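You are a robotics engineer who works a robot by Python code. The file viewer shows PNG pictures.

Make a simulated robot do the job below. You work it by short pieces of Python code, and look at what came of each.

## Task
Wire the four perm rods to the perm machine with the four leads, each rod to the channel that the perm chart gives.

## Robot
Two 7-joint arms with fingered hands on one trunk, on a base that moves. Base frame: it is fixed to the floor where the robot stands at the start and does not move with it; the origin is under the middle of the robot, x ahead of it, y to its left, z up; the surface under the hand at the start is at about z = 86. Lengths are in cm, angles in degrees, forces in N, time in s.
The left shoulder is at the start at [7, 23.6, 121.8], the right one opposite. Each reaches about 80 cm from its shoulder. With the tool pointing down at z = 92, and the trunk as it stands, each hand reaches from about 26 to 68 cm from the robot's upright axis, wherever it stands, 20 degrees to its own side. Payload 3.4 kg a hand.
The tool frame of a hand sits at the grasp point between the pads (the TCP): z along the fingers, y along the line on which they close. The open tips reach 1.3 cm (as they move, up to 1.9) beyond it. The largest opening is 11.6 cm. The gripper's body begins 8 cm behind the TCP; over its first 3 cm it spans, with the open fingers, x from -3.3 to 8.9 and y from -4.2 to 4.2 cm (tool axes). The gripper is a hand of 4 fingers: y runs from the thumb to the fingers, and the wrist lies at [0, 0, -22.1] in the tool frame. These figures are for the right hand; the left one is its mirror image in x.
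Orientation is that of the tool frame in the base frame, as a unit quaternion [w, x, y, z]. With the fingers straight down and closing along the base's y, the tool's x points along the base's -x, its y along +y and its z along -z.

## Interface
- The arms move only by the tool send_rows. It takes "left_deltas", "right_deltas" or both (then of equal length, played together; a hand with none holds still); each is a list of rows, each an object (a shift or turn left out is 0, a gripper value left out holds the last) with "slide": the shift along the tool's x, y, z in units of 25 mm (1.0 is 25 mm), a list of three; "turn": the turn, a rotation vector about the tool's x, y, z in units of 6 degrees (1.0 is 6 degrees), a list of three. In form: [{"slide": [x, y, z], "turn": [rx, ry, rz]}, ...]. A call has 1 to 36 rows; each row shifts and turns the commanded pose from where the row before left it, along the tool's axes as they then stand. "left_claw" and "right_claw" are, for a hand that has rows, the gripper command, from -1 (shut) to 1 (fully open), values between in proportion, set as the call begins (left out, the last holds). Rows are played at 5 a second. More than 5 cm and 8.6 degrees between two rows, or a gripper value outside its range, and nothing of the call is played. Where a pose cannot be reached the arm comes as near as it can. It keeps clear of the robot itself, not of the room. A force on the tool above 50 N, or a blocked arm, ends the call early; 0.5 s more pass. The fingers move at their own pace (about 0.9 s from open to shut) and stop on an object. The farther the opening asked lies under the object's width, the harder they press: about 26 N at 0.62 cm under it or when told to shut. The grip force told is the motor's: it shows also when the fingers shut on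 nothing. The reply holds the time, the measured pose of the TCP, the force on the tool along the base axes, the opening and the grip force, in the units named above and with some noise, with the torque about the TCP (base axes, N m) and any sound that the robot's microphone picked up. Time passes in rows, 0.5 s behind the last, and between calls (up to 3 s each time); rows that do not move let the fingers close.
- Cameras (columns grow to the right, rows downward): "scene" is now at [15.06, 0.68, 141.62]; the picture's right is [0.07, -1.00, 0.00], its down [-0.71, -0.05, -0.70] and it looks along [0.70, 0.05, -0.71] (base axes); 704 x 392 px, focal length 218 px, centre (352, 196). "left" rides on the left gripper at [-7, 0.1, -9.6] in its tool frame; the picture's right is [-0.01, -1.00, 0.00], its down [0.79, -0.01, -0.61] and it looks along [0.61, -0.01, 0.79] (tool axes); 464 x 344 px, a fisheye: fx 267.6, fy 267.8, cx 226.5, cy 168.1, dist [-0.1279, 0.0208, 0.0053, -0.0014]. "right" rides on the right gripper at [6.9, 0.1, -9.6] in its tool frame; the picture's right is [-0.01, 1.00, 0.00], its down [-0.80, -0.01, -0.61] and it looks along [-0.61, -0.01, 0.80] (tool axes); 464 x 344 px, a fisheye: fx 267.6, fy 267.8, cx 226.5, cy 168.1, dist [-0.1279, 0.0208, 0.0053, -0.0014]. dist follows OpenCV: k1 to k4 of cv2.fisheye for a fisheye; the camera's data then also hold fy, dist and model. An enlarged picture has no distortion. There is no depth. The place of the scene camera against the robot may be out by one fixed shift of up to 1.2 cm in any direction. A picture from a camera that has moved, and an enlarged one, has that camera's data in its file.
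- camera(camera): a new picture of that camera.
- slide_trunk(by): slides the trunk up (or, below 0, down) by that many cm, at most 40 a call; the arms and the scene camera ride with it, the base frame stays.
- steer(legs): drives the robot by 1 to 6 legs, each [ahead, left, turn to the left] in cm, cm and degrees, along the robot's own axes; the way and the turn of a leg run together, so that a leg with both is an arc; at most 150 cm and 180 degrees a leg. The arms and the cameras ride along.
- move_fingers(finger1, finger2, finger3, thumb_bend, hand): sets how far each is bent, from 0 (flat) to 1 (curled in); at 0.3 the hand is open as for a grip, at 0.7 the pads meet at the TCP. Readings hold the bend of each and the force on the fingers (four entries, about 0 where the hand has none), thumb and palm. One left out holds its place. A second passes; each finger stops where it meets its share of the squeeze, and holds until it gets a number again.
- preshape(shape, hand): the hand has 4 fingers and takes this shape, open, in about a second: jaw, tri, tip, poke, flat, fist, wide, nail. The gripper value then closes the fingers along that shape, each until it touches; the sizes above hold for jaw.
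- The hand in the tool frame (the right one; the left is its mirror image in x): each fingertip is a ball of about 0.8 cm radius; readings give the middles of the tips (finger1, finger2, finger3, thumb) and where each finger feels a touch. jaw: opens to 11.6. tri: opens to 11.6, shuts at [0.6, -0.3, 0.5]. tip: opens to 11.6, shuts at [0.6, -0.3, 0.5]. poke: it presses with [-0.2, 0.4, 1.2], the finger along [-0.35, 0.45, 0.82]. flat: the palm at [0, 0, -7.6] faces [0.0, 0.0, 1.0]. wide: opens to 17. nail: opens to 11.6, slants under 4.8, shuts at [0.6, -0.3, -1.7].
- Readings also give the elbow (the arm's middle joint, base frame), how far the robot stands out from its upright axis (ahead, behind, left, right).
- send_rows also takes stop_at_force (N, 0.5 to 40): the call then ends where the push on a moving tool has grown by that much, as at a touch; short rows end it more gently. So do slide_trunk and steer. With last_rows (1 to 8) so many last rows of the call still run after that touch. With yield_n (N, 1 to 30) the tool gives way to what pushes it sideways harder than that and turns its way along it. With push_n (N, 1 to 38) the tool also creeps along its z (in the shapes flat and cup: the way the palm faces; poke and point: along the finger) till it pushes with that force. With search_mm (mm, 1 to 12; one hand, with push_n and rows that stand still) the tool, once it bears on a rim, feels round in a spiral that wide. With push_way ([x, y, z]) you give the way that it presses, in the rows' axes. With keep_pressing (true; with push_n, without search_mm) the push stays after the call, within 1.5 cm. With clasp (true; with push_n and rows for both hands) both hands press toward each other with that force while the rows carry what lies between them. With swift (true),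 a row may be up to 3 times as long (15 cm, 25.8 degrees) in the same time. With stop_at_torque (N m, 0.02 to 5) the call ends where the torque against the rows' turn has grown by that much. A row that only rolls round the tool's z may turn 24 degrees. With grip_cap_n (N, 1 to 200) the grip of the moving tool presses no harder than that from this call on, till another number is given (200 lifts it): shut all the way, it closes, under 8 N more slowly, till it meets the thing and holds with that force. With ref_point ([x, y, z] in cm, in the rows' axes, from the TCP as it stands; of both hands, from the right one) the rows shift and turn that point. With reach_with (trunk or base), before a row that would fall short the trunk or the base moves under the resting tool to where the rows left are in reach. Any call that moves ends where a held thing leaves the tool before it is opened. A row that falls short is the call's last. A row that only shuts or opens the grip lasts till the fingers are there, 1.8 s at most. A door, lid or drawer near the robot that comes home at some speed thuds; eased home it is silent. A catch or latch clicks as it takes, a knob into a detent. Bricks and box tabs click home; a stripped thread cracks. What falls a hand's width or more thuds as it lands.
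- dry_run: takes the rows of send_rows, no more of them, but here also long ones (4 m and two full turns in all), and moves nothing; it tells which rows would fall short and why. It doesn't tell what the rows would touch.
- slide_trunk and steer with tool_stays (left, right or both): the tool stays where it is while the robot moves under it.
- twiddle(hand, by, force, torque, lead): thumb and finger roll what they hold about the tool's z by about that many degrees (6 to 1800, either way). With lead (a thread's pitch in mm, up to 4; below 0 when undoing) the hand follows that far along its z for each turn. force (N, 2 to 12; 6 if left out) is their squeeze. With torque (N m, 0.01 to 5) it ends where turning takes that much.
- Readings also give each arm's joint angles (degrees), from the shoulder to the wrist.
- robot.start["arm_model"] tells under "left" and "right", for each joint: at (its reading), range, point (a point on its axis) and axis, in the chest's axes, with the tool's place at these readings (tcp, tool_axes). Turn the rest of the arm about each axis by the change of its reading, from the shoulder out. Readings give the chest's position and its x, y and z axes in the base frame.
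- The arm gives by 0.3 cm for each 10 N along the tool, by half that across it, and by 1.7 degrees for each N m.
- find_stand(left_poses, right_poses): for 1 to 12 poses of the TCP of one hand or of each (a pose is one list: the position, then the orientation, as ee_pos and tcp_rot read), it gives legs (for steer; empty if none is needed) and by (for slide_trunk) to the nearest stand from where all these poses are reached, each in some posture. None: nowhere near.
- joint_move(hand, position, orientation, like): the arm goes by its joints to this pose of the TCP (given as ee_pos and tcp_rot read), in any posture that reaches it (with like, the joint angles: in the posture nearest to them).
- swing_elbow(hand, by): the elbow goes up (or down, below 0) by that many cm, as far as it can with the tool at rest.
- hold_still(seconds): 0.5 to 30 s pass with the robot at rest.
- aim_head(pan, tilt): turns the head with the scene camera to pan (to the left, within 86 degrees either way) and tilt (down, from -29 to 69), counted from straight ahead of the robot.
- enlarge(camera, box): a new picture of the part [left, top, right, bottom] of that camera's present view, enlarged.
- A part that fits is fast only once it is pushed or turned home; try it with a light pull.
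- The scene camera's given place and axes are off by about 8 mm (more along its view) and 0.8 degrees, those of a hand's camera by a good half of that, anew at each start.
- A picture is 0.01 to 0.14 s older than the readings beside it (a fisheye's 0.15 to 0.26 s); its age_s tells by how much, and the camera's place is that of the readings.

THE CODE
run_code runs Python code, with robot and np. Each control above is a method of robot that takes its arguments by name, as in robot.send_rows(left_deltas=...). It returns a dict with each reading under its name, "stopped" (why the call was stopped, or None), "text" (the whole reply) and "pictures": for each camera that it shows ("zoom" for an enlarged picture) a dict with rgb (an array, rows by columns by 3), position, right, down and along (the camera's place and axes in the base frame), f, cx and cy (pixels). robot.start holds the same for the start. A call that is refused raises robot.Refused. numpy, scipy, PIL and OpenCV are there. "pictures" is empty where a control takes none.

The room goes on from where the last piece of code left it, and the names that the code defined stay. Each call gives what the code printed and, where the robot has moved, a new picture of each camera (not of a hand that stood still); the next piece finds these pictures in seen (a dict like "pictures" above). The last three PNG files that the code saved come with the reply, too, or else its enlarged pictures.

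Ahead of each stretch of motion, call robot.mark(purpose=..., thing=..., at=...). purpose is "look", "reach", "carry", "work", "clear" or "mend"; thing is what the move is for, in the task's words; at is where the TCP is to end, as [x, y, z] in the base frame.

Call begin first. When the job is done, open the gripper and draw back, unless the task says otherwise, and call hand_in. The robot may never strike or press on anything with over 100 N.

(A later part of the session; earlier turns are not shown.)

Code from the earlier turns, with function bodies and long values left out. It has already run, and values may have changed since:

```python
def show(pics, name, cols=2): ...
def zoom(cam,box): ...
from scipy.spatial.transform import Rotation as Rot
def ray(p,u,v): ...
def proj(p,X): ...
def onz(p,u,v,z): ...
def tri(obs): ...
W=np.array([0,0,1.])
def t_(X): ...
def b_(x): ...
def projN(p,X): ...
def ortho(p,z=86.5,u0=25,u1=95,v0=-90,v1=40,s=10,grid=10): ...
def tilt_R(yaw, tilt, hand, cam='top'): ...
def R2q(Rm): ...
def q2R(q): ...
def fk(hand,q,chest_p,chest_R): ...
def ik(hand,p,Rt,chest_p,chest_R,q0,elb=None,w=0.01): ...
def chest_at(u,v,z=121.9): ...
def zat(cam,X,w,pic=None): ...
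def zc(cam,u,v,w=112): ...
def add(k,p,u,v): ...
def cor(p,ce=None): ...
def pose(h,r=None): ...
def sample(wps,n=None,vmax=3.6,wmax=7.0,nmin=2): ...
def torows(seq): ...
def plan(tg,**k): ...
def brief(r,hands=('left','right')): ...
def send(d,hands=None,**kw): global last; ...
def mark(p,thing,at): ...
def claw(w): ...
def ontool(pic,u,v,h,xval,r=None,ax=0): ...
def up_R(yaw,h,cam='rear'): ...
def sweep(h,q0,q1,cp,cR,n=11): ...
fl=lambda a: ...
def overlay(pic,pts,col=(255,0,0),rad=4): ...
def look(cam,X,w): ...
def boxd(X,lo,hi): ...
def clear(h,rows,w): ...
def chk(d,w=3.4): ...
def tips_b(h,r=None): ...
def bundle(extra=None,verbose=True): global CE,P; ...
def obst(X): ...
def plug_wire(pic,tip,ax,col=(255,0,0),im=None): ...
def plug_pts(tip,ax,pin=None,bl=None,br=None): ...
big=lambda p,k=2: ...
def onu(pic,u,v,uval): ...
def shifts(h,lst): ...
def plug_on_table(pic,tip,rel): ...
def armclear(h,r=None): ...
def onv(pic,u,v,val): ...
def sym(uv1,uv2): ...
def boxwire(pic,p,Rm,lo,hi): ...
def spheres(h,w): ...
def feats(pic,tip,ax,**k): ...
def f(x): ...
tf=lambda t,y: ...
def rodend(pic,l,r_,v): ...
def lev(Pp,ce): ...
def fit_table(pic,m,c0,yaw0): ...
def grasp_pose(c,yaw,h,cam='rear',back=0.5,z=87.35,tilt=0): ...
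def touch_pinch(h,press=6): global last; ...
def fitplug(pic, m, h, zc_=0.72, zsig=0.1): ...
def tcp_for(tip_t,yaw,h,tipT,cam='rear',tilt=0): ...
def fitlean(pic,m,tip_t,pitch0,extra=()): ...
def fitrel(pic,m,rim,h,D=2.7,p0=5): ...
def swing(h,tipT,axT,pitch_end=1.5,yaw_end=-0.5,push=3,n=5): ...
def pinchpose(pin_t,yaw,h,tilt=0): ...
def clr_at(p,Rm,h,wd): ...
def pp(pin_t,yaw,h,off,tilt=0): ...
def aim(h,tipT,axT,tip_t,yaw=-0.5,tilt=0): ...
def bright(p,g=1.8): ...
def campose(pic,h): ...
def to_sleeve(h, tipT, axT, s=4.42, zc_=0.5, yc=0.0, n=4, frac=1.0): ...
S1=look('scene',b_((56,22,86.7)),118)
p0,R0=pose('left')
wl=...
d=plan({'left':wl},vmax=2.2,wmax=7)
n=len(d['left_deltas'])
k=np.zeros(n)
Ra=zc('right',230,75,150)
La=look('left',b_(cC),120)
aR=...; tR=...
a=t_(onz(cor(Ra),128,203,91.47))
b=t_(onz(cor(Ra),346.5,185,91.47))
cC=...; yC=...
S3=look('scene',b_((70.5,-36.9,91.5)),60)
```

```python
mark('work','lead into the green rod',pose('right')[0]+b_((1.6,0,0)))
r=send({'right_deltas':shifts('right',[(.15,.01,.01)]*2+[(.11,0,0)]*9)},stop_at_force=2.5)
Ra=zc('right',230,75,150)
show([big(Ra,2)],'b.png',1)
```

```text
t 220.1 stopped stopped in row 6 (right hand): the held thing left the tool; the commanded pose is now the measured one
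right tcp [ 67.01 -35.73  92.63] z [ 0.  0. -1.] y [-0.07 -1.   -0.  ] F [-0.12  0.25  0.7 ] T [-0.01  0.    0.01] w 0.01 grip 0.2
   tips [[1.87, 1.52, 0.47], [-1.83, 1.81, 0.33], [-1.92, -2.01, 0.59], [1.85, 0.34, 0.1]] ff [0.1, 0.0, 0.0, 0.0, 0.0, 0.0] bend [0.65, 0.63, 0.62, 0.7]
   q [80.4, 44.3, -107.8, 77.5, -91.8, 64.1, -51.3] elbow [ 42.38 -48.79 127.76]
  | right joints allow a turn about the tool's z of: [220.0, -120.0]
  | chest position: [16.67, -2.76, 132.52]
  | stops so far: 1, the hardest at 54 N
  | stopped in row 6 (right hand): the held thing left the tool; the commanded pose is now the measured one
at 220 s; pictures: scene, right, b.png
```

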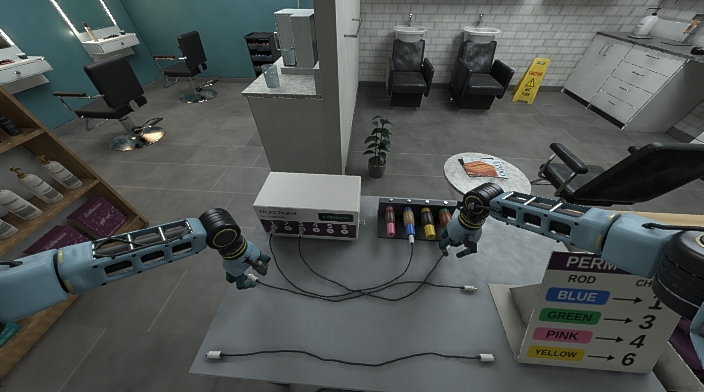

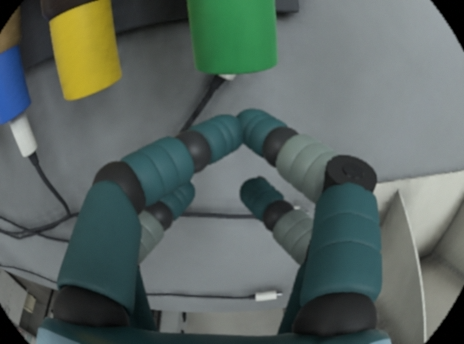

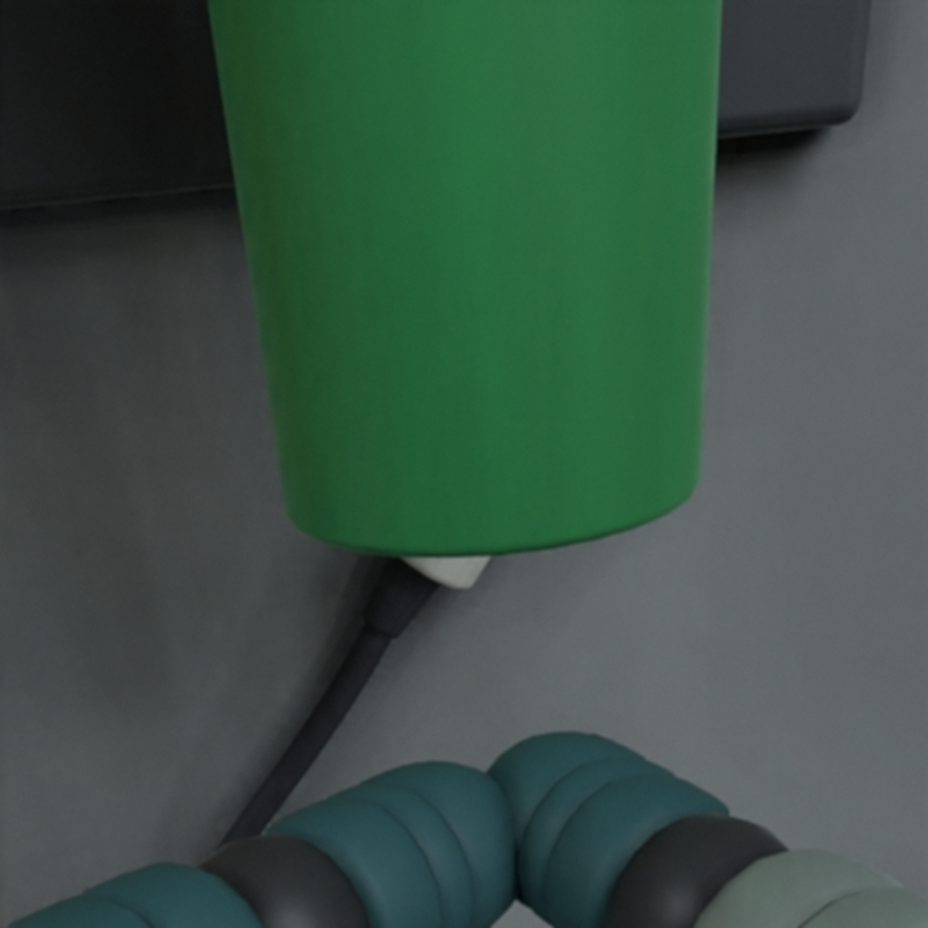

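```python
q=cor(S3)
yh=onu(S3,105,157,71.5);print('yellow hole seen at',yh)
p_then=b_((66.45,-35.78,92.58));Rm=pose('right')[1]
for nm,s_,uv in(('rear face',3.7,(385,300)),('sleeve end',4.7,(393,331))):
    X=p_then+Rm@(tR-aR*s_);print(nm,'model',t_(X),'pix',np.round(proj(q,X)),'seen on same u',onu(S3,*uv,t_(X)[0]))
print('rear finger2 tip pix',np.round(proj(q,p_then+Rm@np.array([-1.83,1.81,.33]))),'rear f3',np.round(proj(q,p_then+Rm@np.array([-1.92,-2.01,.59]))))
S4=look('scene',b_((64,-32,86.7)),100)
Rb=zc('right',200,120,200)
show([big(dict(S3,rgb=plug_wire(S3,p_then+Rm@tR,Rm@aR)),2)],'a.png',1);show([big(S4,2)],'b.png',1);show([big(Rb,2)],'c.png',1)
```

```text
yellow hole seen at [ 71.5  -30.44  91.32]
rear face model [ 67.26 -37.    91.68] pix [388. 298.] seen on same u [ 67.26 -36.95  91.57]
sleeve end model [ 66.26 -37.    91.71] pix [399. 331.] seen on same u [ 66.26 -36.86  91.69]
rear finger2 tip pix [442. 383.] rear f3 [286. 372.]
at 220 s; pictures: a.png, b.png, c.png
```

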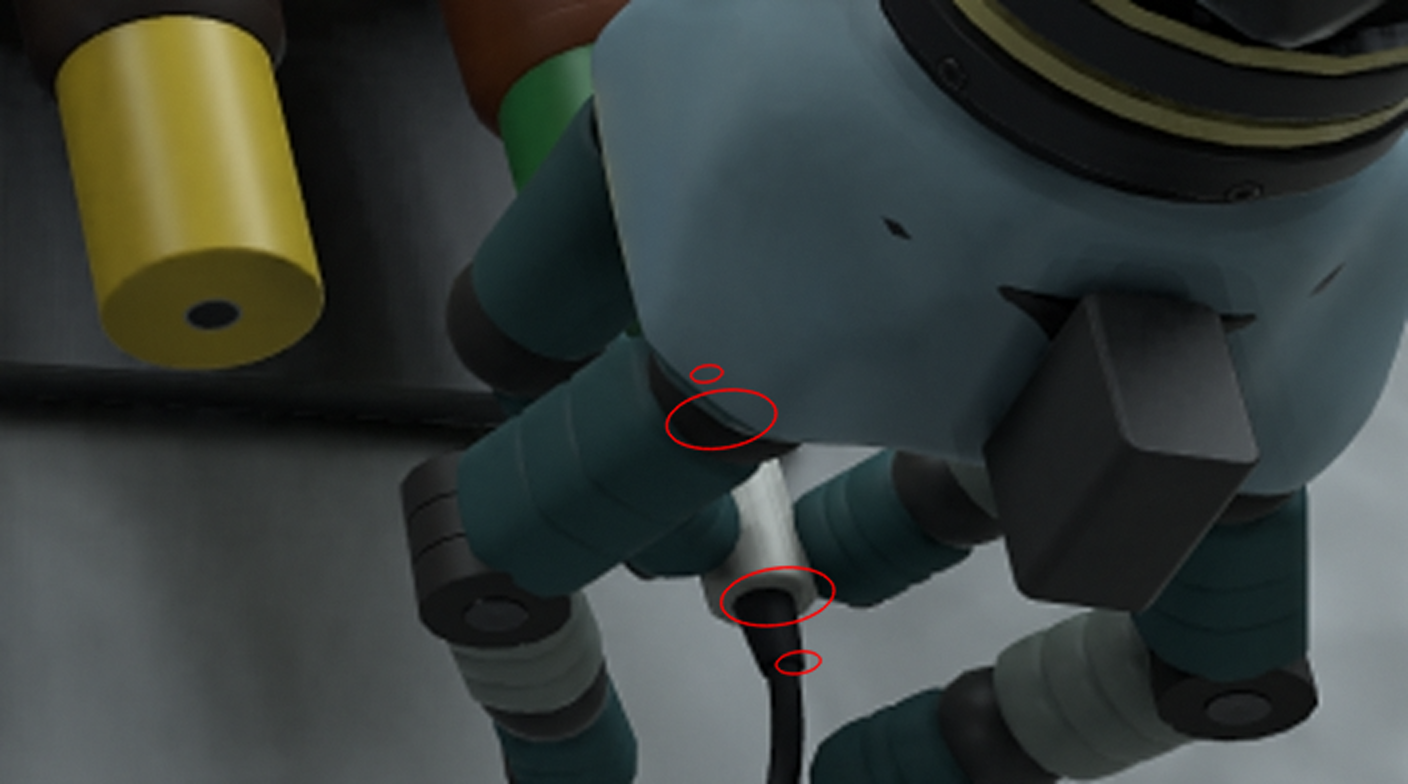

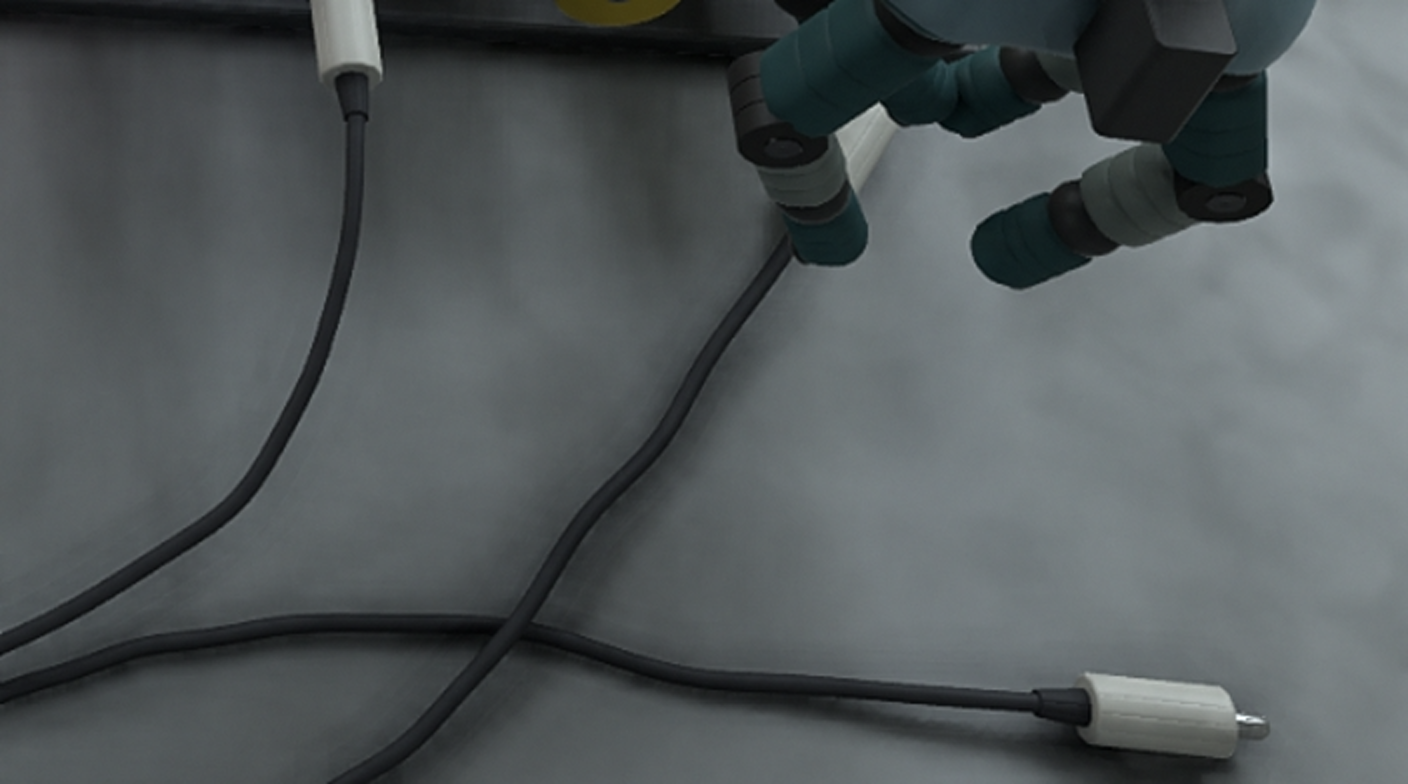

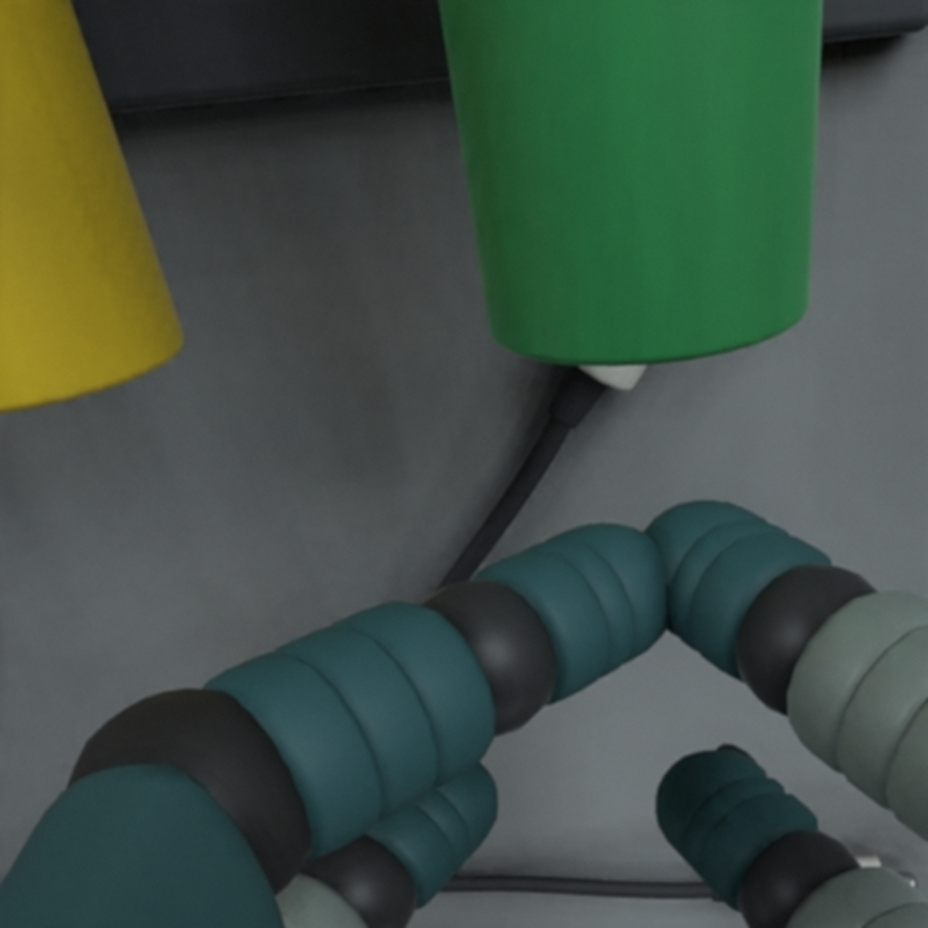

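```python
qb=cor(Rb)
se=t_(onz(qb,282,211,86.68));rf=t_(onz(qb,299,187,86.7));c1=t_(onz(qb,228,290,86.45))
print(se,rf,c1,np.degrees(np.arctan2(*(rf-se)[[1,0]])),np.degrees(np.arctan2(*(se-c1)[[1,0]])))
for uv in[(390,125),(355,180),(330,222),(295,255),(260,312)]: print(t_(onz(cor(S4),*uv,86.35)))
for yy,back in((0,0),(-5,0),(-5,.3),(-10,.3),(-10,.6)):
    a=np.array([np.cos(np.radians(-35)),np.sin(np.radians(-35)),0]);pin=se-a*back
    Rm=tilt_R(yy,0,'right','top');p=b_((pin[0],pin[1],87.35))-Rm[:,0]*1.9
    print(yy,back,t_(p),{k:v for k,v in clr_at(p,Rm,'right',2.0).items() if k in('green','yellow')})
```

```text
[ 68.73 -35.57  86.68] [ 69.45 -36.19  86.7 ] [ 65.9  -33.23  86.45] -40.90856728994571 -39.58356491280193
[ 67.92 -34.81  86.35]
[ 64.97 -32.58  86.35]
[ 62.83 -31.04  86.35]
[ 61.17 -29.19  86.35]
[ 58.48 -27.22  86.35]
0 0 [ 66.83 -35.57  87.35] {'yellow': (np.float64(1.67), 'knuckle'), 'green': (np.float64(2.08), 'camera')}
-5 0 [ 66.83 -35.4   87.35] {'yellow': (np.float64(1.2), 'knuckle'), 'green': (np.float64(2.0), 'camera')}
-5 0.3 [ 66.59 -35.23  87.35] {'yellow': (np.float64(1.45), 'knuckle'), 'green': (np.float64(2.03), 'camera')}
-10 0.3 [ 66.61 -35.06  87.35] {'yellow': (np.float64(0.98), 'knuckle'), 'green': (np.float64(1.96), 'camera')}
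-10 0.6 [ 66.36 -34.89  87.35] {'yellow': (np.float64(1.22), 'knuckle'), 'green': (np.float64(1.99), 'camera')}
at 220 s; pictures: none, as the robot has not moved
```

```python
pin=np.array([67.95,-34.93]);Rm=tilt_R(-18,-1.5,'right','top');p=b_((pin[0],pin[1],87.85))-Rm[:,0]*1.9
print(clr_at(p-W*.5,Rm,'right',1.6))
mark('mend','fallen rod plug of the lead',p-W*.5)
last=r=robot.move_fingers(finger1=0.635,thumb_bend=0.635,finger3=0.54,hand='right')
p0,R0=pose('right')
d=plan({'right':[((p0+p)/2+b_((-.5,0,0)),Rot.from_matrix([R0,Rm]).mean().as_matrix()),(p,Rm)]},vmax=1.5,wmax=4);chk(d,1.8)
r=send(d,stop_at_force=8);armclear('right')
Ra=zc('right',215,125,190);show([big(Ra,2)],'b.png',1)
```

```text
{'pink': (np.float64(10.33), 'knuckle'), 'blue': (np.float64(3.93), 'knuckle'), 'yellow': (np.float64(0.71), 'knuckle'), 'green': (np.float64(1.8), 'camera')}
right 6 rows; clearance {'rods': (0.9, 'knuckle', 5), 'rack': (7.5, 'camera', 5), 'table': (0.6, 'tip', 5)}
every row is in reach
t 223.6 stopped None
right tcp [ 66.22 -34.33  87.92] z [-0.03  0.01 -1.  ] y [-0.31 -0.95  0.  ] F [-0.85 -0.02 -0.2 ] T [0.   0.01 0.  ] w 2.11 grip 0.0
   tips [[1.87, 1.77, 0.6], [-1.83, 1.81, 0.33], [-1.98, -3.12, 0.53], [1.83, -1.8, 0.5]] ff [0.0, 0.0, 0.1, 0.0, 0.0, 0.1] bend [0.63, 0.63, 0.54, 0.63]
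   q [74.7, 39.3, -108.1, 71.2, -91.9, 60.8, -38.2] elbow [ 43.21 -47.25 125.43]
  | right joints allow a turn about the tool's z of: [210.0, -130.0]
  | chest position: [16.68, -2.74, 132.52]
  | stops so far: 1, the hardest at 54 N
forearm axis to chart 7.8
at 224 s; pictures: scene, right, b.png
```

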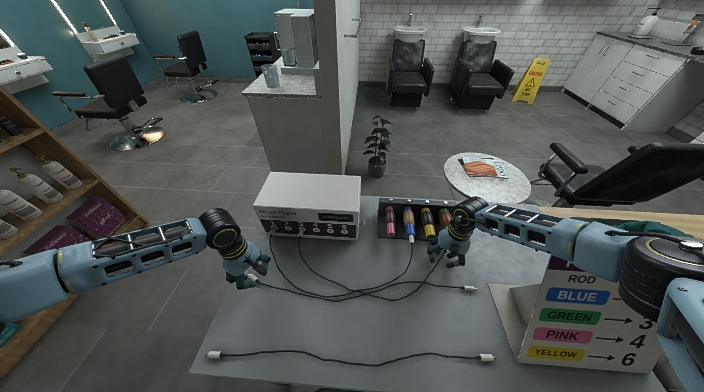

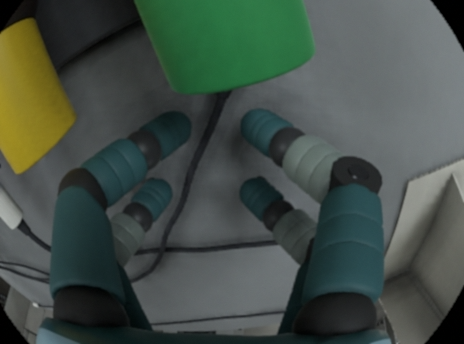

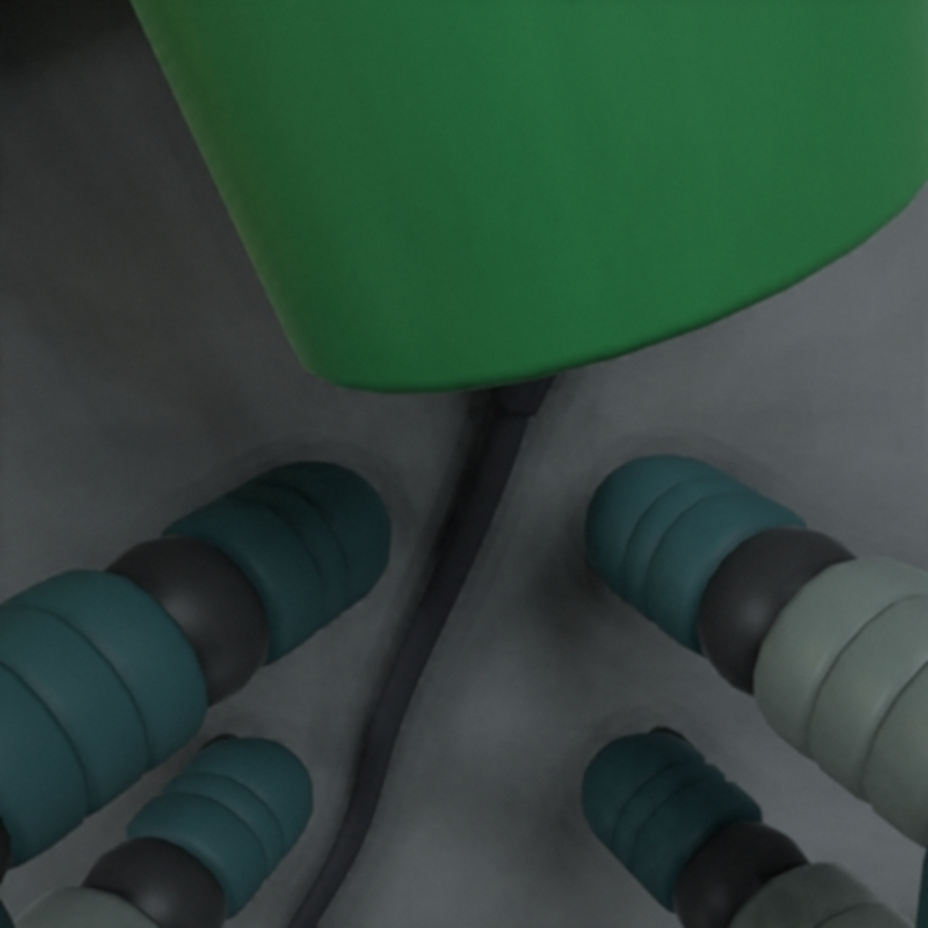

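```python
r=send({'right_deltas':shifts('right',[(.12,-.02,-.12)]*2+[(0,0,-.11)]*5)},stop_at_force=2.5)
last=r=robot.move_fingers(finger1=0.71,thumb_bend=0.71,hand='right');brief(r,['right'])
Ra=zc('right',215,125,190);show([big(Ra,2)],'b.png',1)
```

```text
t 225.3 stopped stopped in row 6 (right hand): the force on the tool changed by as much as was asked; the commanded pose now lies on the row's line, as far along as the tool got
right tcp [ 66.56 -34.31  87.43] z [-0.02  0.01 -1.  ] y [-0.31 -0.95  0.  ] F [-0.13 -0.06  0.1 ] T [ 0.03 -0.01  0.04] w 2.23 grip 0.0
   tips [[1.92, 1.88, 0.46], [-1.83, 1.81, 0.33], [-1.98, -3.12, 0.53], [1.75, -1.9, 0.48]] ff [0.0, 0.0, 0.0, 0.0, 0.0, 0.1] bend [0.63, 0.63, 0.54, 0.63]
   q [74.1, 38.4, -108.0, 69.6, -91.7, 60.5, -38.8] elbow [ 43.25 -46.9  125.04]
  | right joints allow a turn about the tool's z of: [210.0, -130.0]
  | chest position: [16.69, -2.74, 132.51]
  | stops so far: 1, the hardest at 54 N
  | stopped in row 6 (right hand): the force on the tool changed by as much as was asked; the commanded pose now lies on the row's line, as far along as the tool got
t 226.2 stopped None
right tcp [ 66.55 -34.31  87.45] z [-0.02  0.01 -1.  ] y [-0.31 -0.95  0.  ] F [ 0.31 -0.32  0.  ] T [0.01 0.04 0.01] w 0.23 grip 0.0
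   tips [[1.92, 0.87, 0.51], [-1.83, 1.81, 0.33], [-1.98, -3.12, 0.53], [1.84, -0.8, 0.4]] ff [0.0, 0.0, 0.0, 0.1, 0.0, 0.1] bend [0.69, 0.63, 0.54, 0.69]
   q [74.1, 38.4, -108.0, 69.6, -91.7, 60.5, -38.9] elbow [ 43.25 -46.9  125.04]
  | left_mean force: [-0.07, -0.06, 0.14]
  | right_mean force: [-0.2, -0.05, -0.16]
  | chest position: [16.67, -2.75, 132.52]
  | stops so far: 1, the hardest at 54 N
at 226 s; pictures: scene, right, b.png
```

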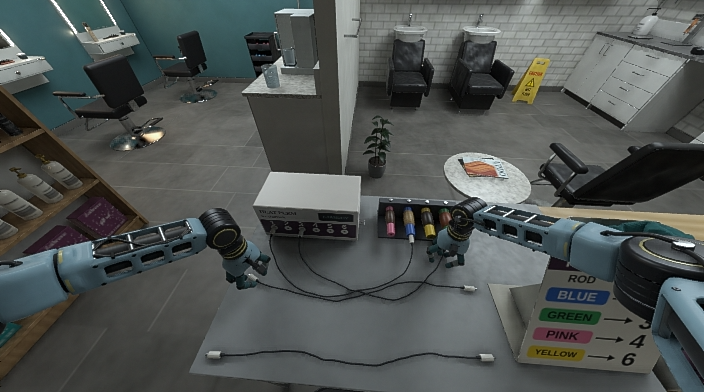

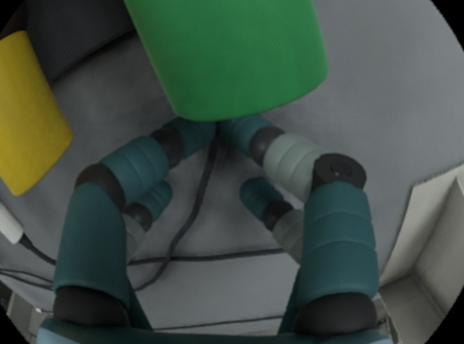

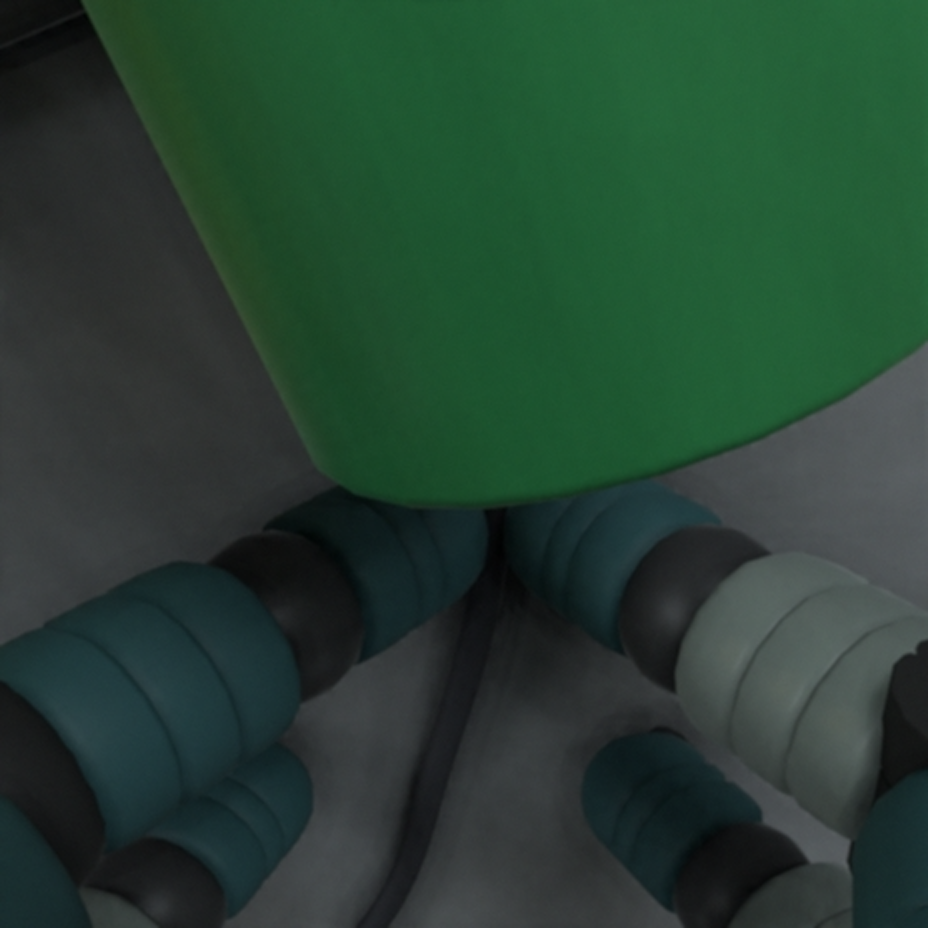

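```python
r=send({'right_deltas':[{}]*3},push_n=4)
Ra=zc('right',215,125,190);show([big(Ra,2)],'b.png',1)
```

```text
t 227.4 stopped None
right tcp [ 66.53 -34.28  87.41] z [-0.02  0.01 -1.  ] y [-0.31 -0.95  0.  ] F [-0.09  0.35  3.9 ] T [ 0.05 -0.12  0.03] w 0.16 grip 2.2
   tips [[1.92, 0.87, 0.51], [-1.83, 1.81, 0.33], [-1.98, -3.12, 0.53], [1.83, -0.67, 0.47]] ff [0.5, 0.0, 0.0, 0.0, 3.8, 0.1] bend [0.69, 0.63, 0.54, 0.7]
   q [73.9, 38.4, -108.0, 69.5, -91.8, 60.2, -38.8] elbow [ 43.25 -46.9  125.04]
  | left_mean force: [0.22, -0.22, -0.05]
  | right_mean force: [-0.1, -0.02, 3.77]
  | right_touch: [[2.32, 0.98, 1.36], -, -, [2.33, -0.77, 1.4]]
  | right joints allow a turn about the tool's z of: [210.0, -130.0]
  | chest position: [16.8, -2.69, 132.37]
  | stops so far: 1, the hardest at 54 N
at 227 s; pictures: scene, b.png
```

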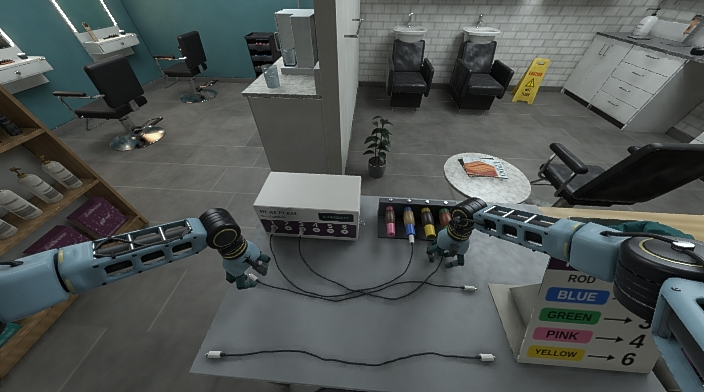

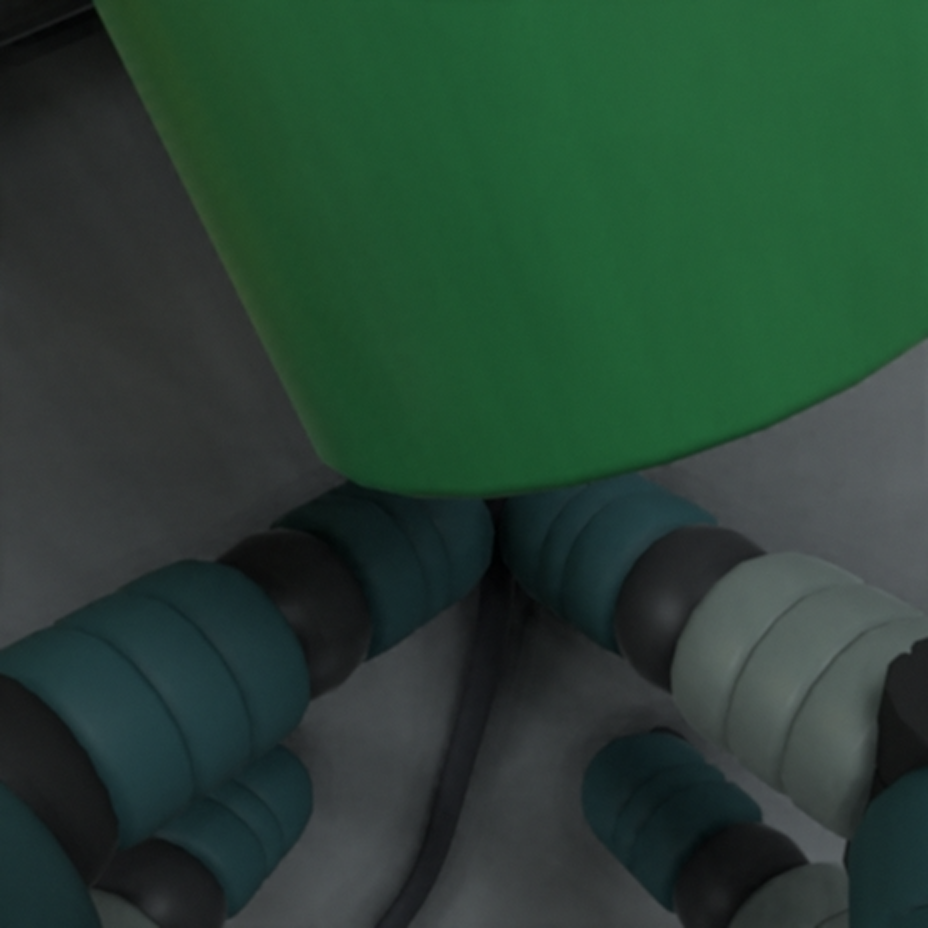

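```python
mark('mend','fallen rod plug of the lead',pose('right')[0]+b_((-3.7,-3.1,0)))
st=[(-.25,-.3,0),(-.42,-.48,0),(-.5,-.5,0),(-.55,-.48,0),(-.58,-.45,0),(-.58,-.4,0),(-.52,-.32,0),(-.3,-.17,0)]
print(np.sum(st,0))
r=send({'right_deltas':shifts('right',st)},push_n=2.5);armclear('right')
Ra=zc('right',215,115,190);show([big(Ra,2)],'b.png',1)
```

```text
[-3.7 -3.1  0. ]
t 229.6 stopped None
right tcp [ 62.74 -37.37  87.39] z [-0.02  0.01 -1.  ] y [-0.31 -0.95  0.  ] F [ 0.51 -0.07  1.2 ] T [ 0.   -0.02  0.01] w 0.18 grip 0.9
   tips [[1.86, 0.79, 0.42], [-1.83, 1.81, 0.33], [-1.98, -3.12, 0.53], [1.86, -0.83, 0.4]] ff [0.0, 0.1, 0.0, 0.1, 1.6, 0.0] bend [0.7, 0.63, 0.54, 0.69]
   q [74.5, 48.1, -109.6, 80.8, -95.2, 58.6, -36.6] elbow [ 40.48 -50.41 125.65]
  | right_touch: [-, -, -, [2.3, -0.94, 1.31]]
  | right joints allow a turn about the tool's z of: [210.0, -130.0]
  | chest position: [16.62, -2.78, 132.46]
  | stops so far: 1, the hardest at 54 N
forearm axis to chart 5.4
at 230 s; pictures: scene, right, b.png
```

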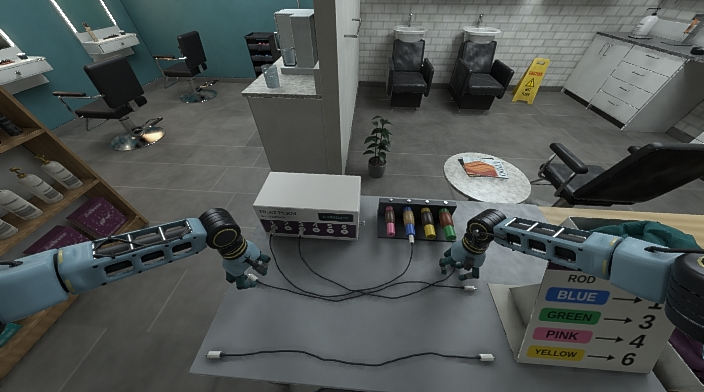

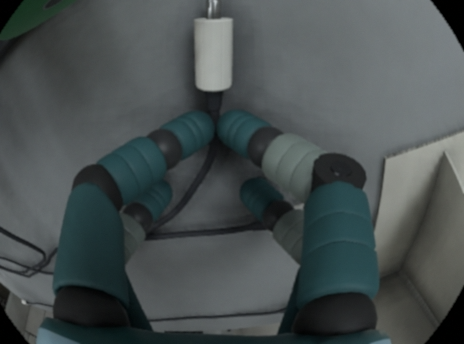

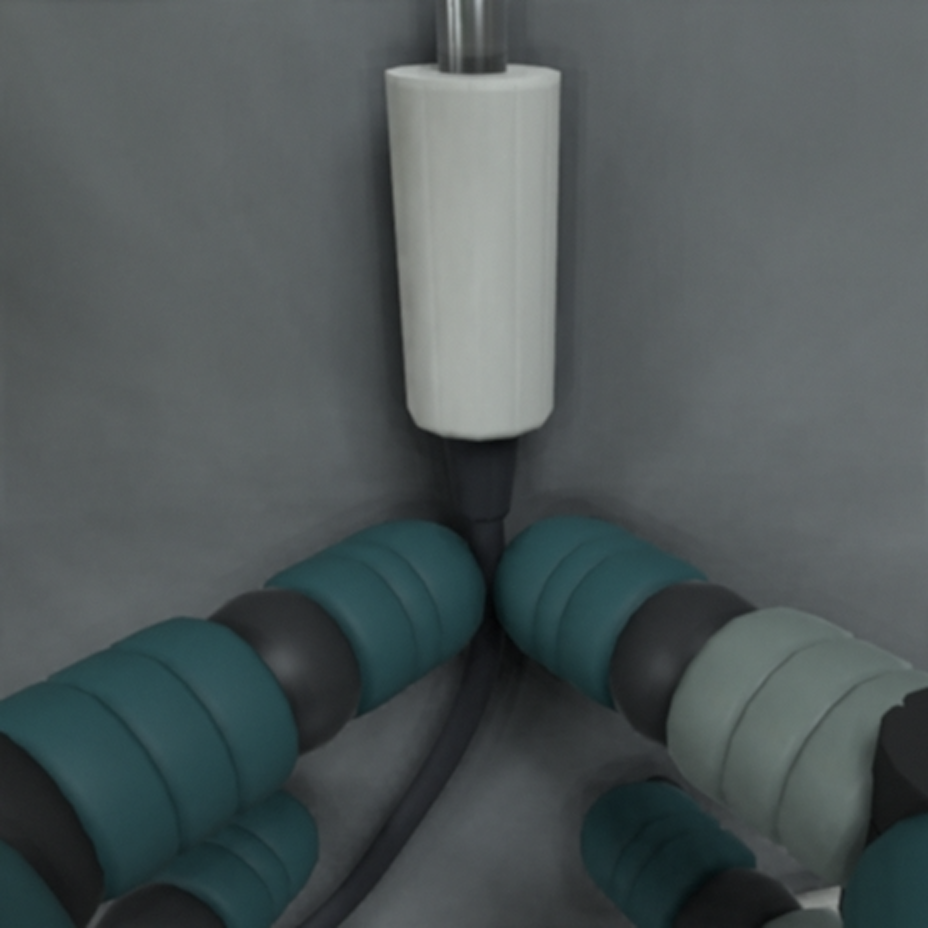

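```python
last=r=robot.move_fingers(finger1=0.63,thumb_bend=0.63,hand='right');brief(r,['right'])
Ra=zc('right',215,95,190);show([big(Ra,2)],'b.png',1)
S5=look('scene',b_((50,-52,105)),160);show([S5],'a.png',1)
```

```text
t 231.5 stopped None
right tcp [ 62.72 -37.49  87.36] z [-0.02  0.01 -1.  ] y [-0.31 -0.95 -0.  ] F [0.3  0.85 2.5 ] T [-0.07 -0.04  0.04] w 0.5 grip 1.5
   tips [[1.91, 1.85, 0.49], [-1.83, 1.81, 0.33], [-1.98, -3.12, 0.53], [1.8, -0.18, 0.28]] ff [2.8, 0.1, 0.0, 0.0, 0.0, 0.0] bend [0.63, 0.63, 0.54, 0.73]
   q [74.6, 48.2, -109.6, 80.9, -95.2, 58.5, -36.6] elbow [ 40.48 -50.41 125.65]
  | left_mean force: [-0.04, 0.0, 0.19]
  | right_mean force: [-0.36, 0.65, 3.99]
  | right_touch: [[2.33, 1.93, 1.4], -, -, -]
  | chest position: [16.63, -2.79, 132.45]
  | stops so far: 1, the hardest at 54 N
at 232 s; pictures: scene, right, b.png, a.png
```

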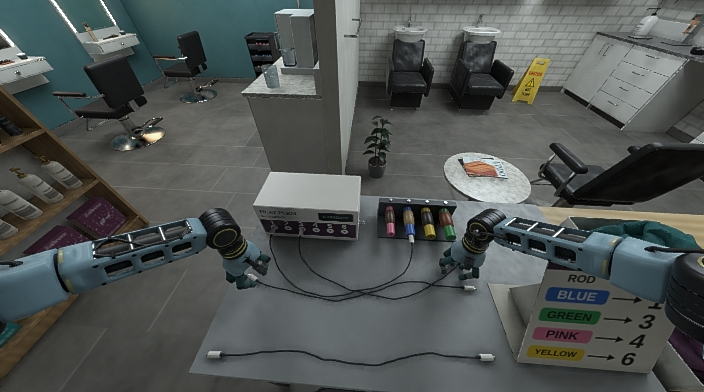

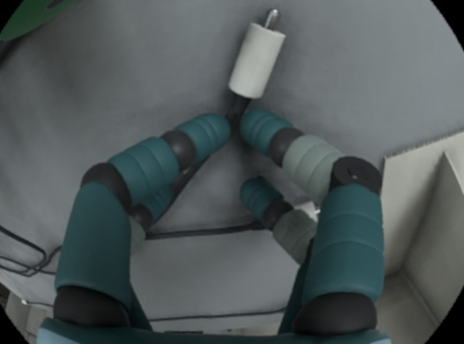

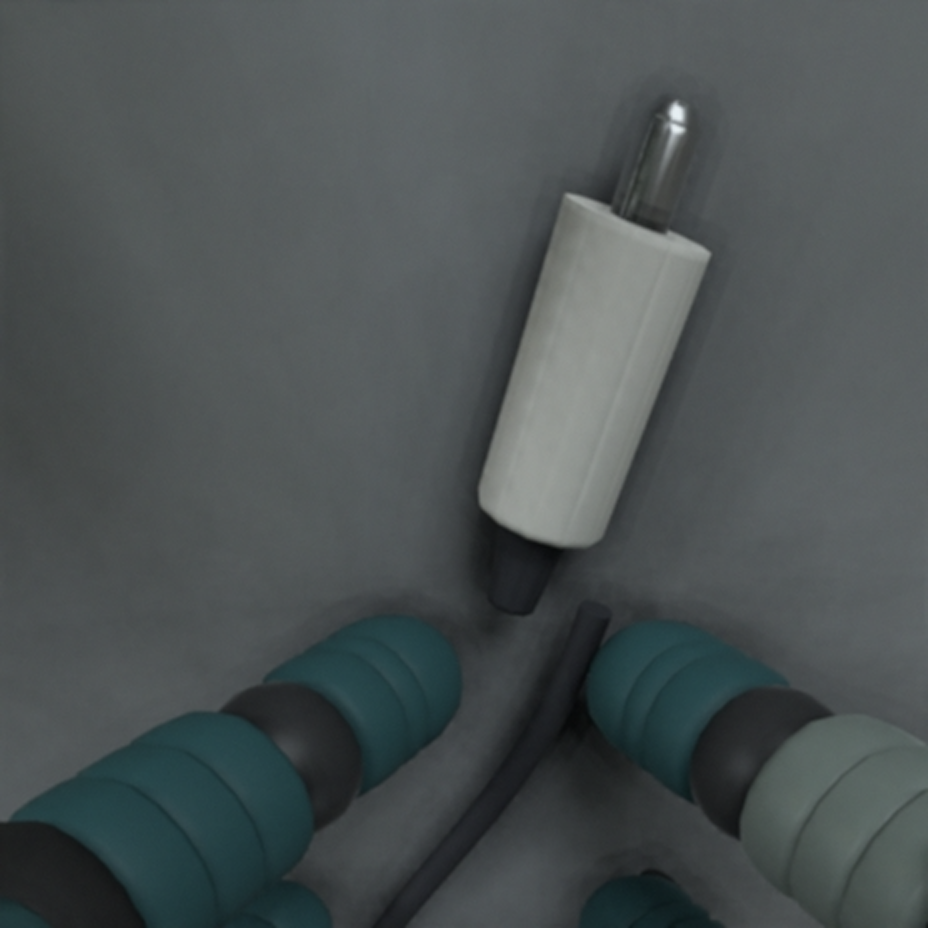

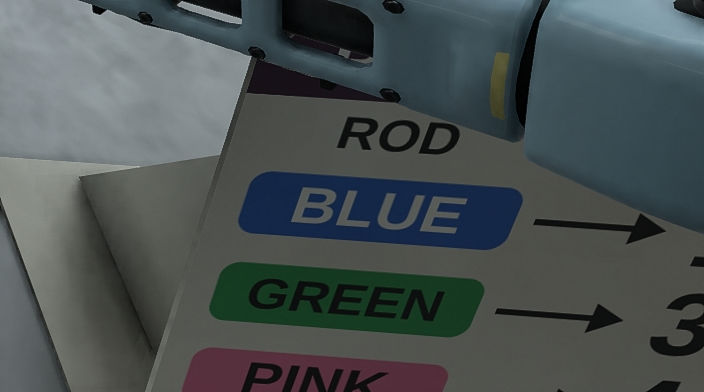

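```python
rr=robot.camera(camera='right');print({k:rr.get(k) for k in('clock','right_fingertips','right_bend','right_finger forces','right_touch')})
Ra=zc('right',215,95,190);show([big(Ra,2)],'b.png',1)
```

```text
{'clock': None, 'right_fingertips': None, 'right_bend': None, 'right_finger forces': None, 'right_touch': None}
at 232 s; pictures: b.png
```

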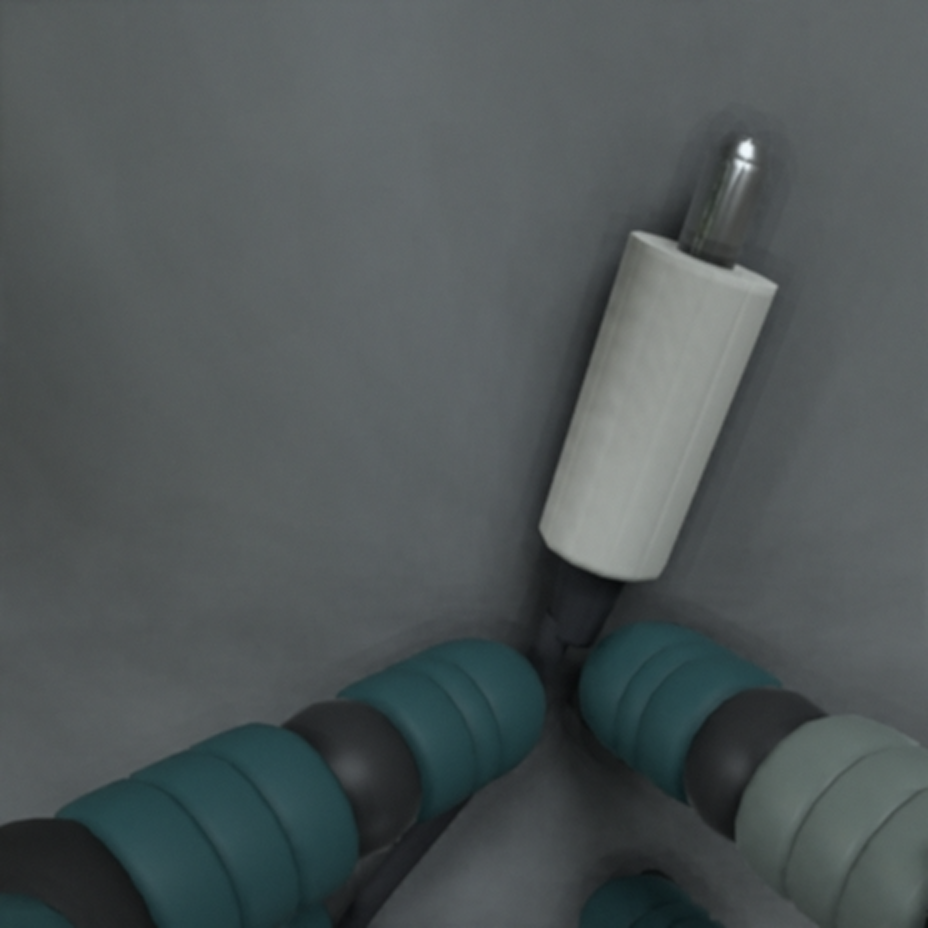

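```python
mark('mend','fallen rod plug of the lead',b_((64.5,-38.6,89.3)))
r=send({'right_deltas':shifts('right',[(0,0,.15),(0,-.1,.45),(.15,-.25,.6),(.3,-.25,.5),(.2,-.1,.3)])},right_claw=claw(2.1))
last=r=robot.swing_elbow(hand='right',by=5);brief(r,['right']);armclear('right')
Ra=zc('right',225,85,170);show([big(Ra,2)],'b.png',1)
```

```text
t 233.2 stopped None
right tcp [ 63.4  -38.18  89.42] z [-0.02  0.01 -1.  ] y [-0.31 -0.95  0.  ] F [-0.29 -0.22 -1.  ] T [-0.01  0.03  0.  ] w 2.12 grip 0.0
   tips [[1.91, 1.85, 0.49], [-1.83, 1.81, 0.33], [-1.93, -1.86, 0.51], [1.97, -1.89, 0.52]] ff [0.1, 0.0, 0.1, 0.1, 0.0, 0.0] bend [0.63, 0.63, 0.63, 0.62]
   q [76.5, 49.7, -108.6, 81.6, -94.1, 61.1, -38.1] elbow [ 40.37 -51.09 126.96]
  | right joints allow a turn about the tool's z of: [210.0, -130.0]
  | chest position: [16.62, -2.79, 132.46]
  | stops so far: 1, the hardest at 54 N
t 234.4 stopped None
right tcp [ 63.37 -38.15  89.32] z [-0.02  0.01 -1.  ] y [-0.31 -0.95  0.  ] F [-0.41  0.35 -0.4 ] T [0.01 0.01 0.  ] w 2.16 grip 0.1
   tips [[1.91, 1.85, 0.49], [-1.83, 1.81, 0.33], [-1.93, -1.86, 0.51], [1.97, -1.89, 0.52]] ff [0.0, 0.1, 0.0, 0.0, 0.0, 0.0] bend [0.63, 0.63, 0.63, 0.62]
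   q [93.5, 41.9, -136.3, 81.4, -77.0, 48.0, -39.3] elbow [ 43.08 -48.71 131.96]
  | chest position: [16.8, -2.71, 132.6]
  | stops so far: 1, the hardest at 54 N
forearm axis to chart 7.7
at 234 s; pictures: scene, right, b.png
```

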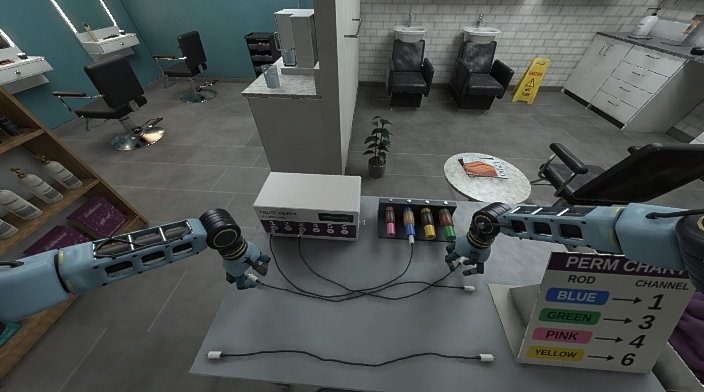

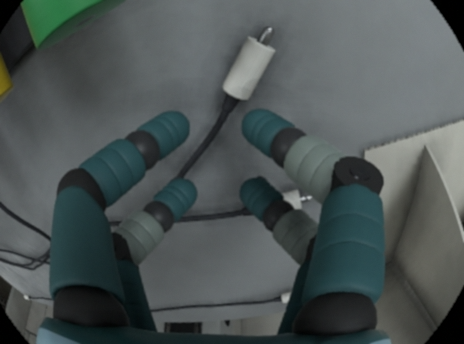

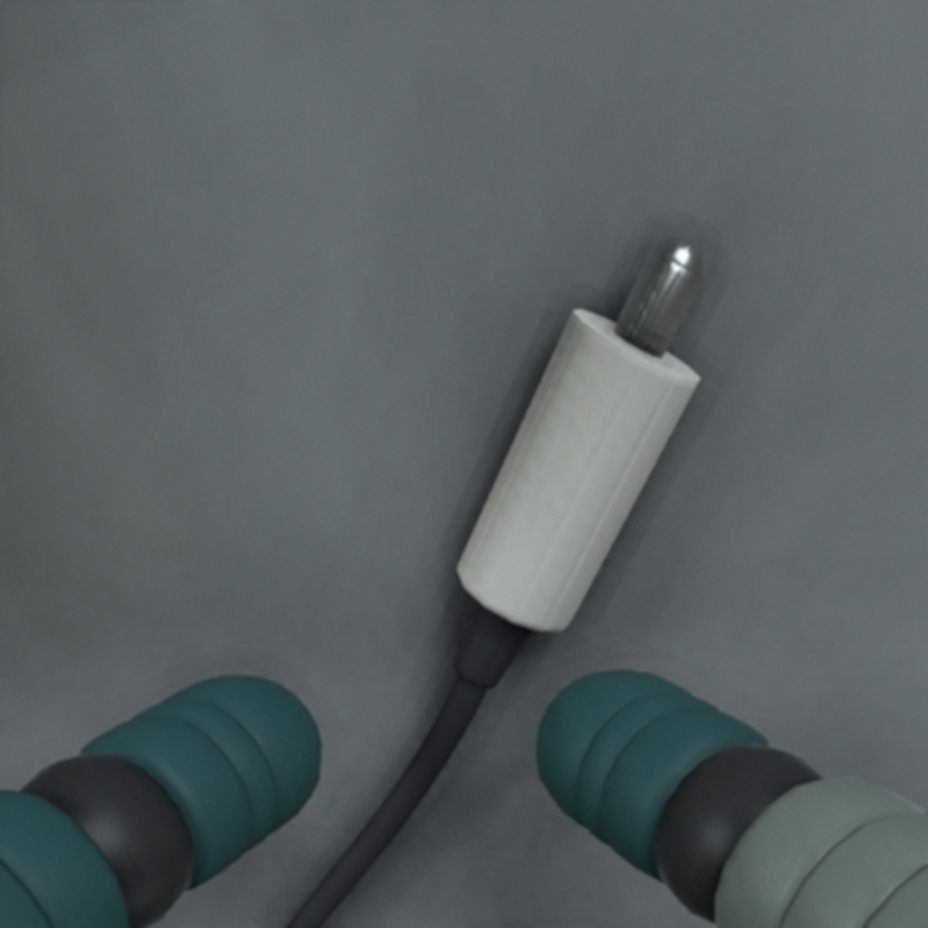

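```python
c,yw=plug_on_table(Ra,(342,122),(238,339))
a=t_(onz(cor(Ra),319,172,86.7));b=t_(onz(cor(Ra),257,298,86.7));print(a,b,(a+b)/2,np.linalg.norm(a-b))
for bk in(.5,):
    p,Rm=grasp_pose(c,yw,'right','front',bk,tilt=-1.5)
    print(t_(p),clr_at(p,Rm,'right',1.8))
    wr=p-Rm[:,2]*22.1;el=np.array(last['right_elbow'])+(p-pose('right')[0])*.5;X=np.array([t_(wr+(el-wr)*s) for s in np.linspace(0,1,30)]);print(obst(X)['chart'].min())
```

```text
plug centre [ 66.36 -40.81  86.7 ] yaw -42.5 len 4.72
[ 67.43 -41.82  86.7 ] [ 65.42 -39.93  86.7 ] [ 66.43 -40.87  86.7 ] 2.7542953070551364
[ 64.58 -39.18  87.35] {'pink': (np.float64(14.98), 'knuckle'), 'blue': (np.float64(8.83), 'knuckle'), 'yellow': (np.float64(3.97), 'knuckle'), 'green': (np.float64(0.71), 'knuckle')}
6.177259642498633
at 234 s; pictures: none, as the robot has not moved
```

```python
c=np.array([66.4,-40.85,86.7])
p,Rm=grasp_pose(c,-42.5,'right','front',0.5,z=87.9,tilt=-2)
p0,R0=pose('right')
mark('mend','fallen rod plug of the lead',p-W*.5)
d=plan({'right':[(p+W*1.3,Rm),(p,Rm)]},vmax=1.2,wmax=7);chk(d,2.1)
r=send(d,stop_at_force=None) if False else send(d);armclear('right')
Ra=zc('right',215,125,150);show([big(Ra,2)],'b.png',1)
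```

```text
right 7 rows; clearance {'rods': (0.8, 'knuckle', 6), 'chart': (6.9, 'knuckle', 6), 'table': (0.5, 'tip', 6)}
every row is in reach
t 236.1 stopped None
right tcp [ 64.6  -39.14  87.94] z [-0.03  0.03 -1.  ] y [-0.67 -0.74 -0.  ] F [0.54 0.02 0.9 ] T [0.01 0.04 0.02] w 2.16 grip 0.0
   tips [[1.91, 1.85, 0.49], [-1.83, 1.81, 0.33], [-1.93, -1.86, 0.51], [1.97, -1.89, 0.52]] ff [0.1, 0.0, 0.0, 0.0, 0.1, 0.0] bend [0.63, 0.63, 0.63, 0.62]
   q [84.7, 43.9, -124.9, 74.6, -80.1, 52.4, -20.0] elbow [ 42.24 -49.04 129.01]
  | right joints allow a turn about the tool's z of: [190.0, -150.0]
  | chest position: [16.69, -2.67, 132.31]
  | stops so far: 1, the hardest at 54 N
forearm axis to chart 5.8
at 236 s; pictures: scene, right, b.png
```

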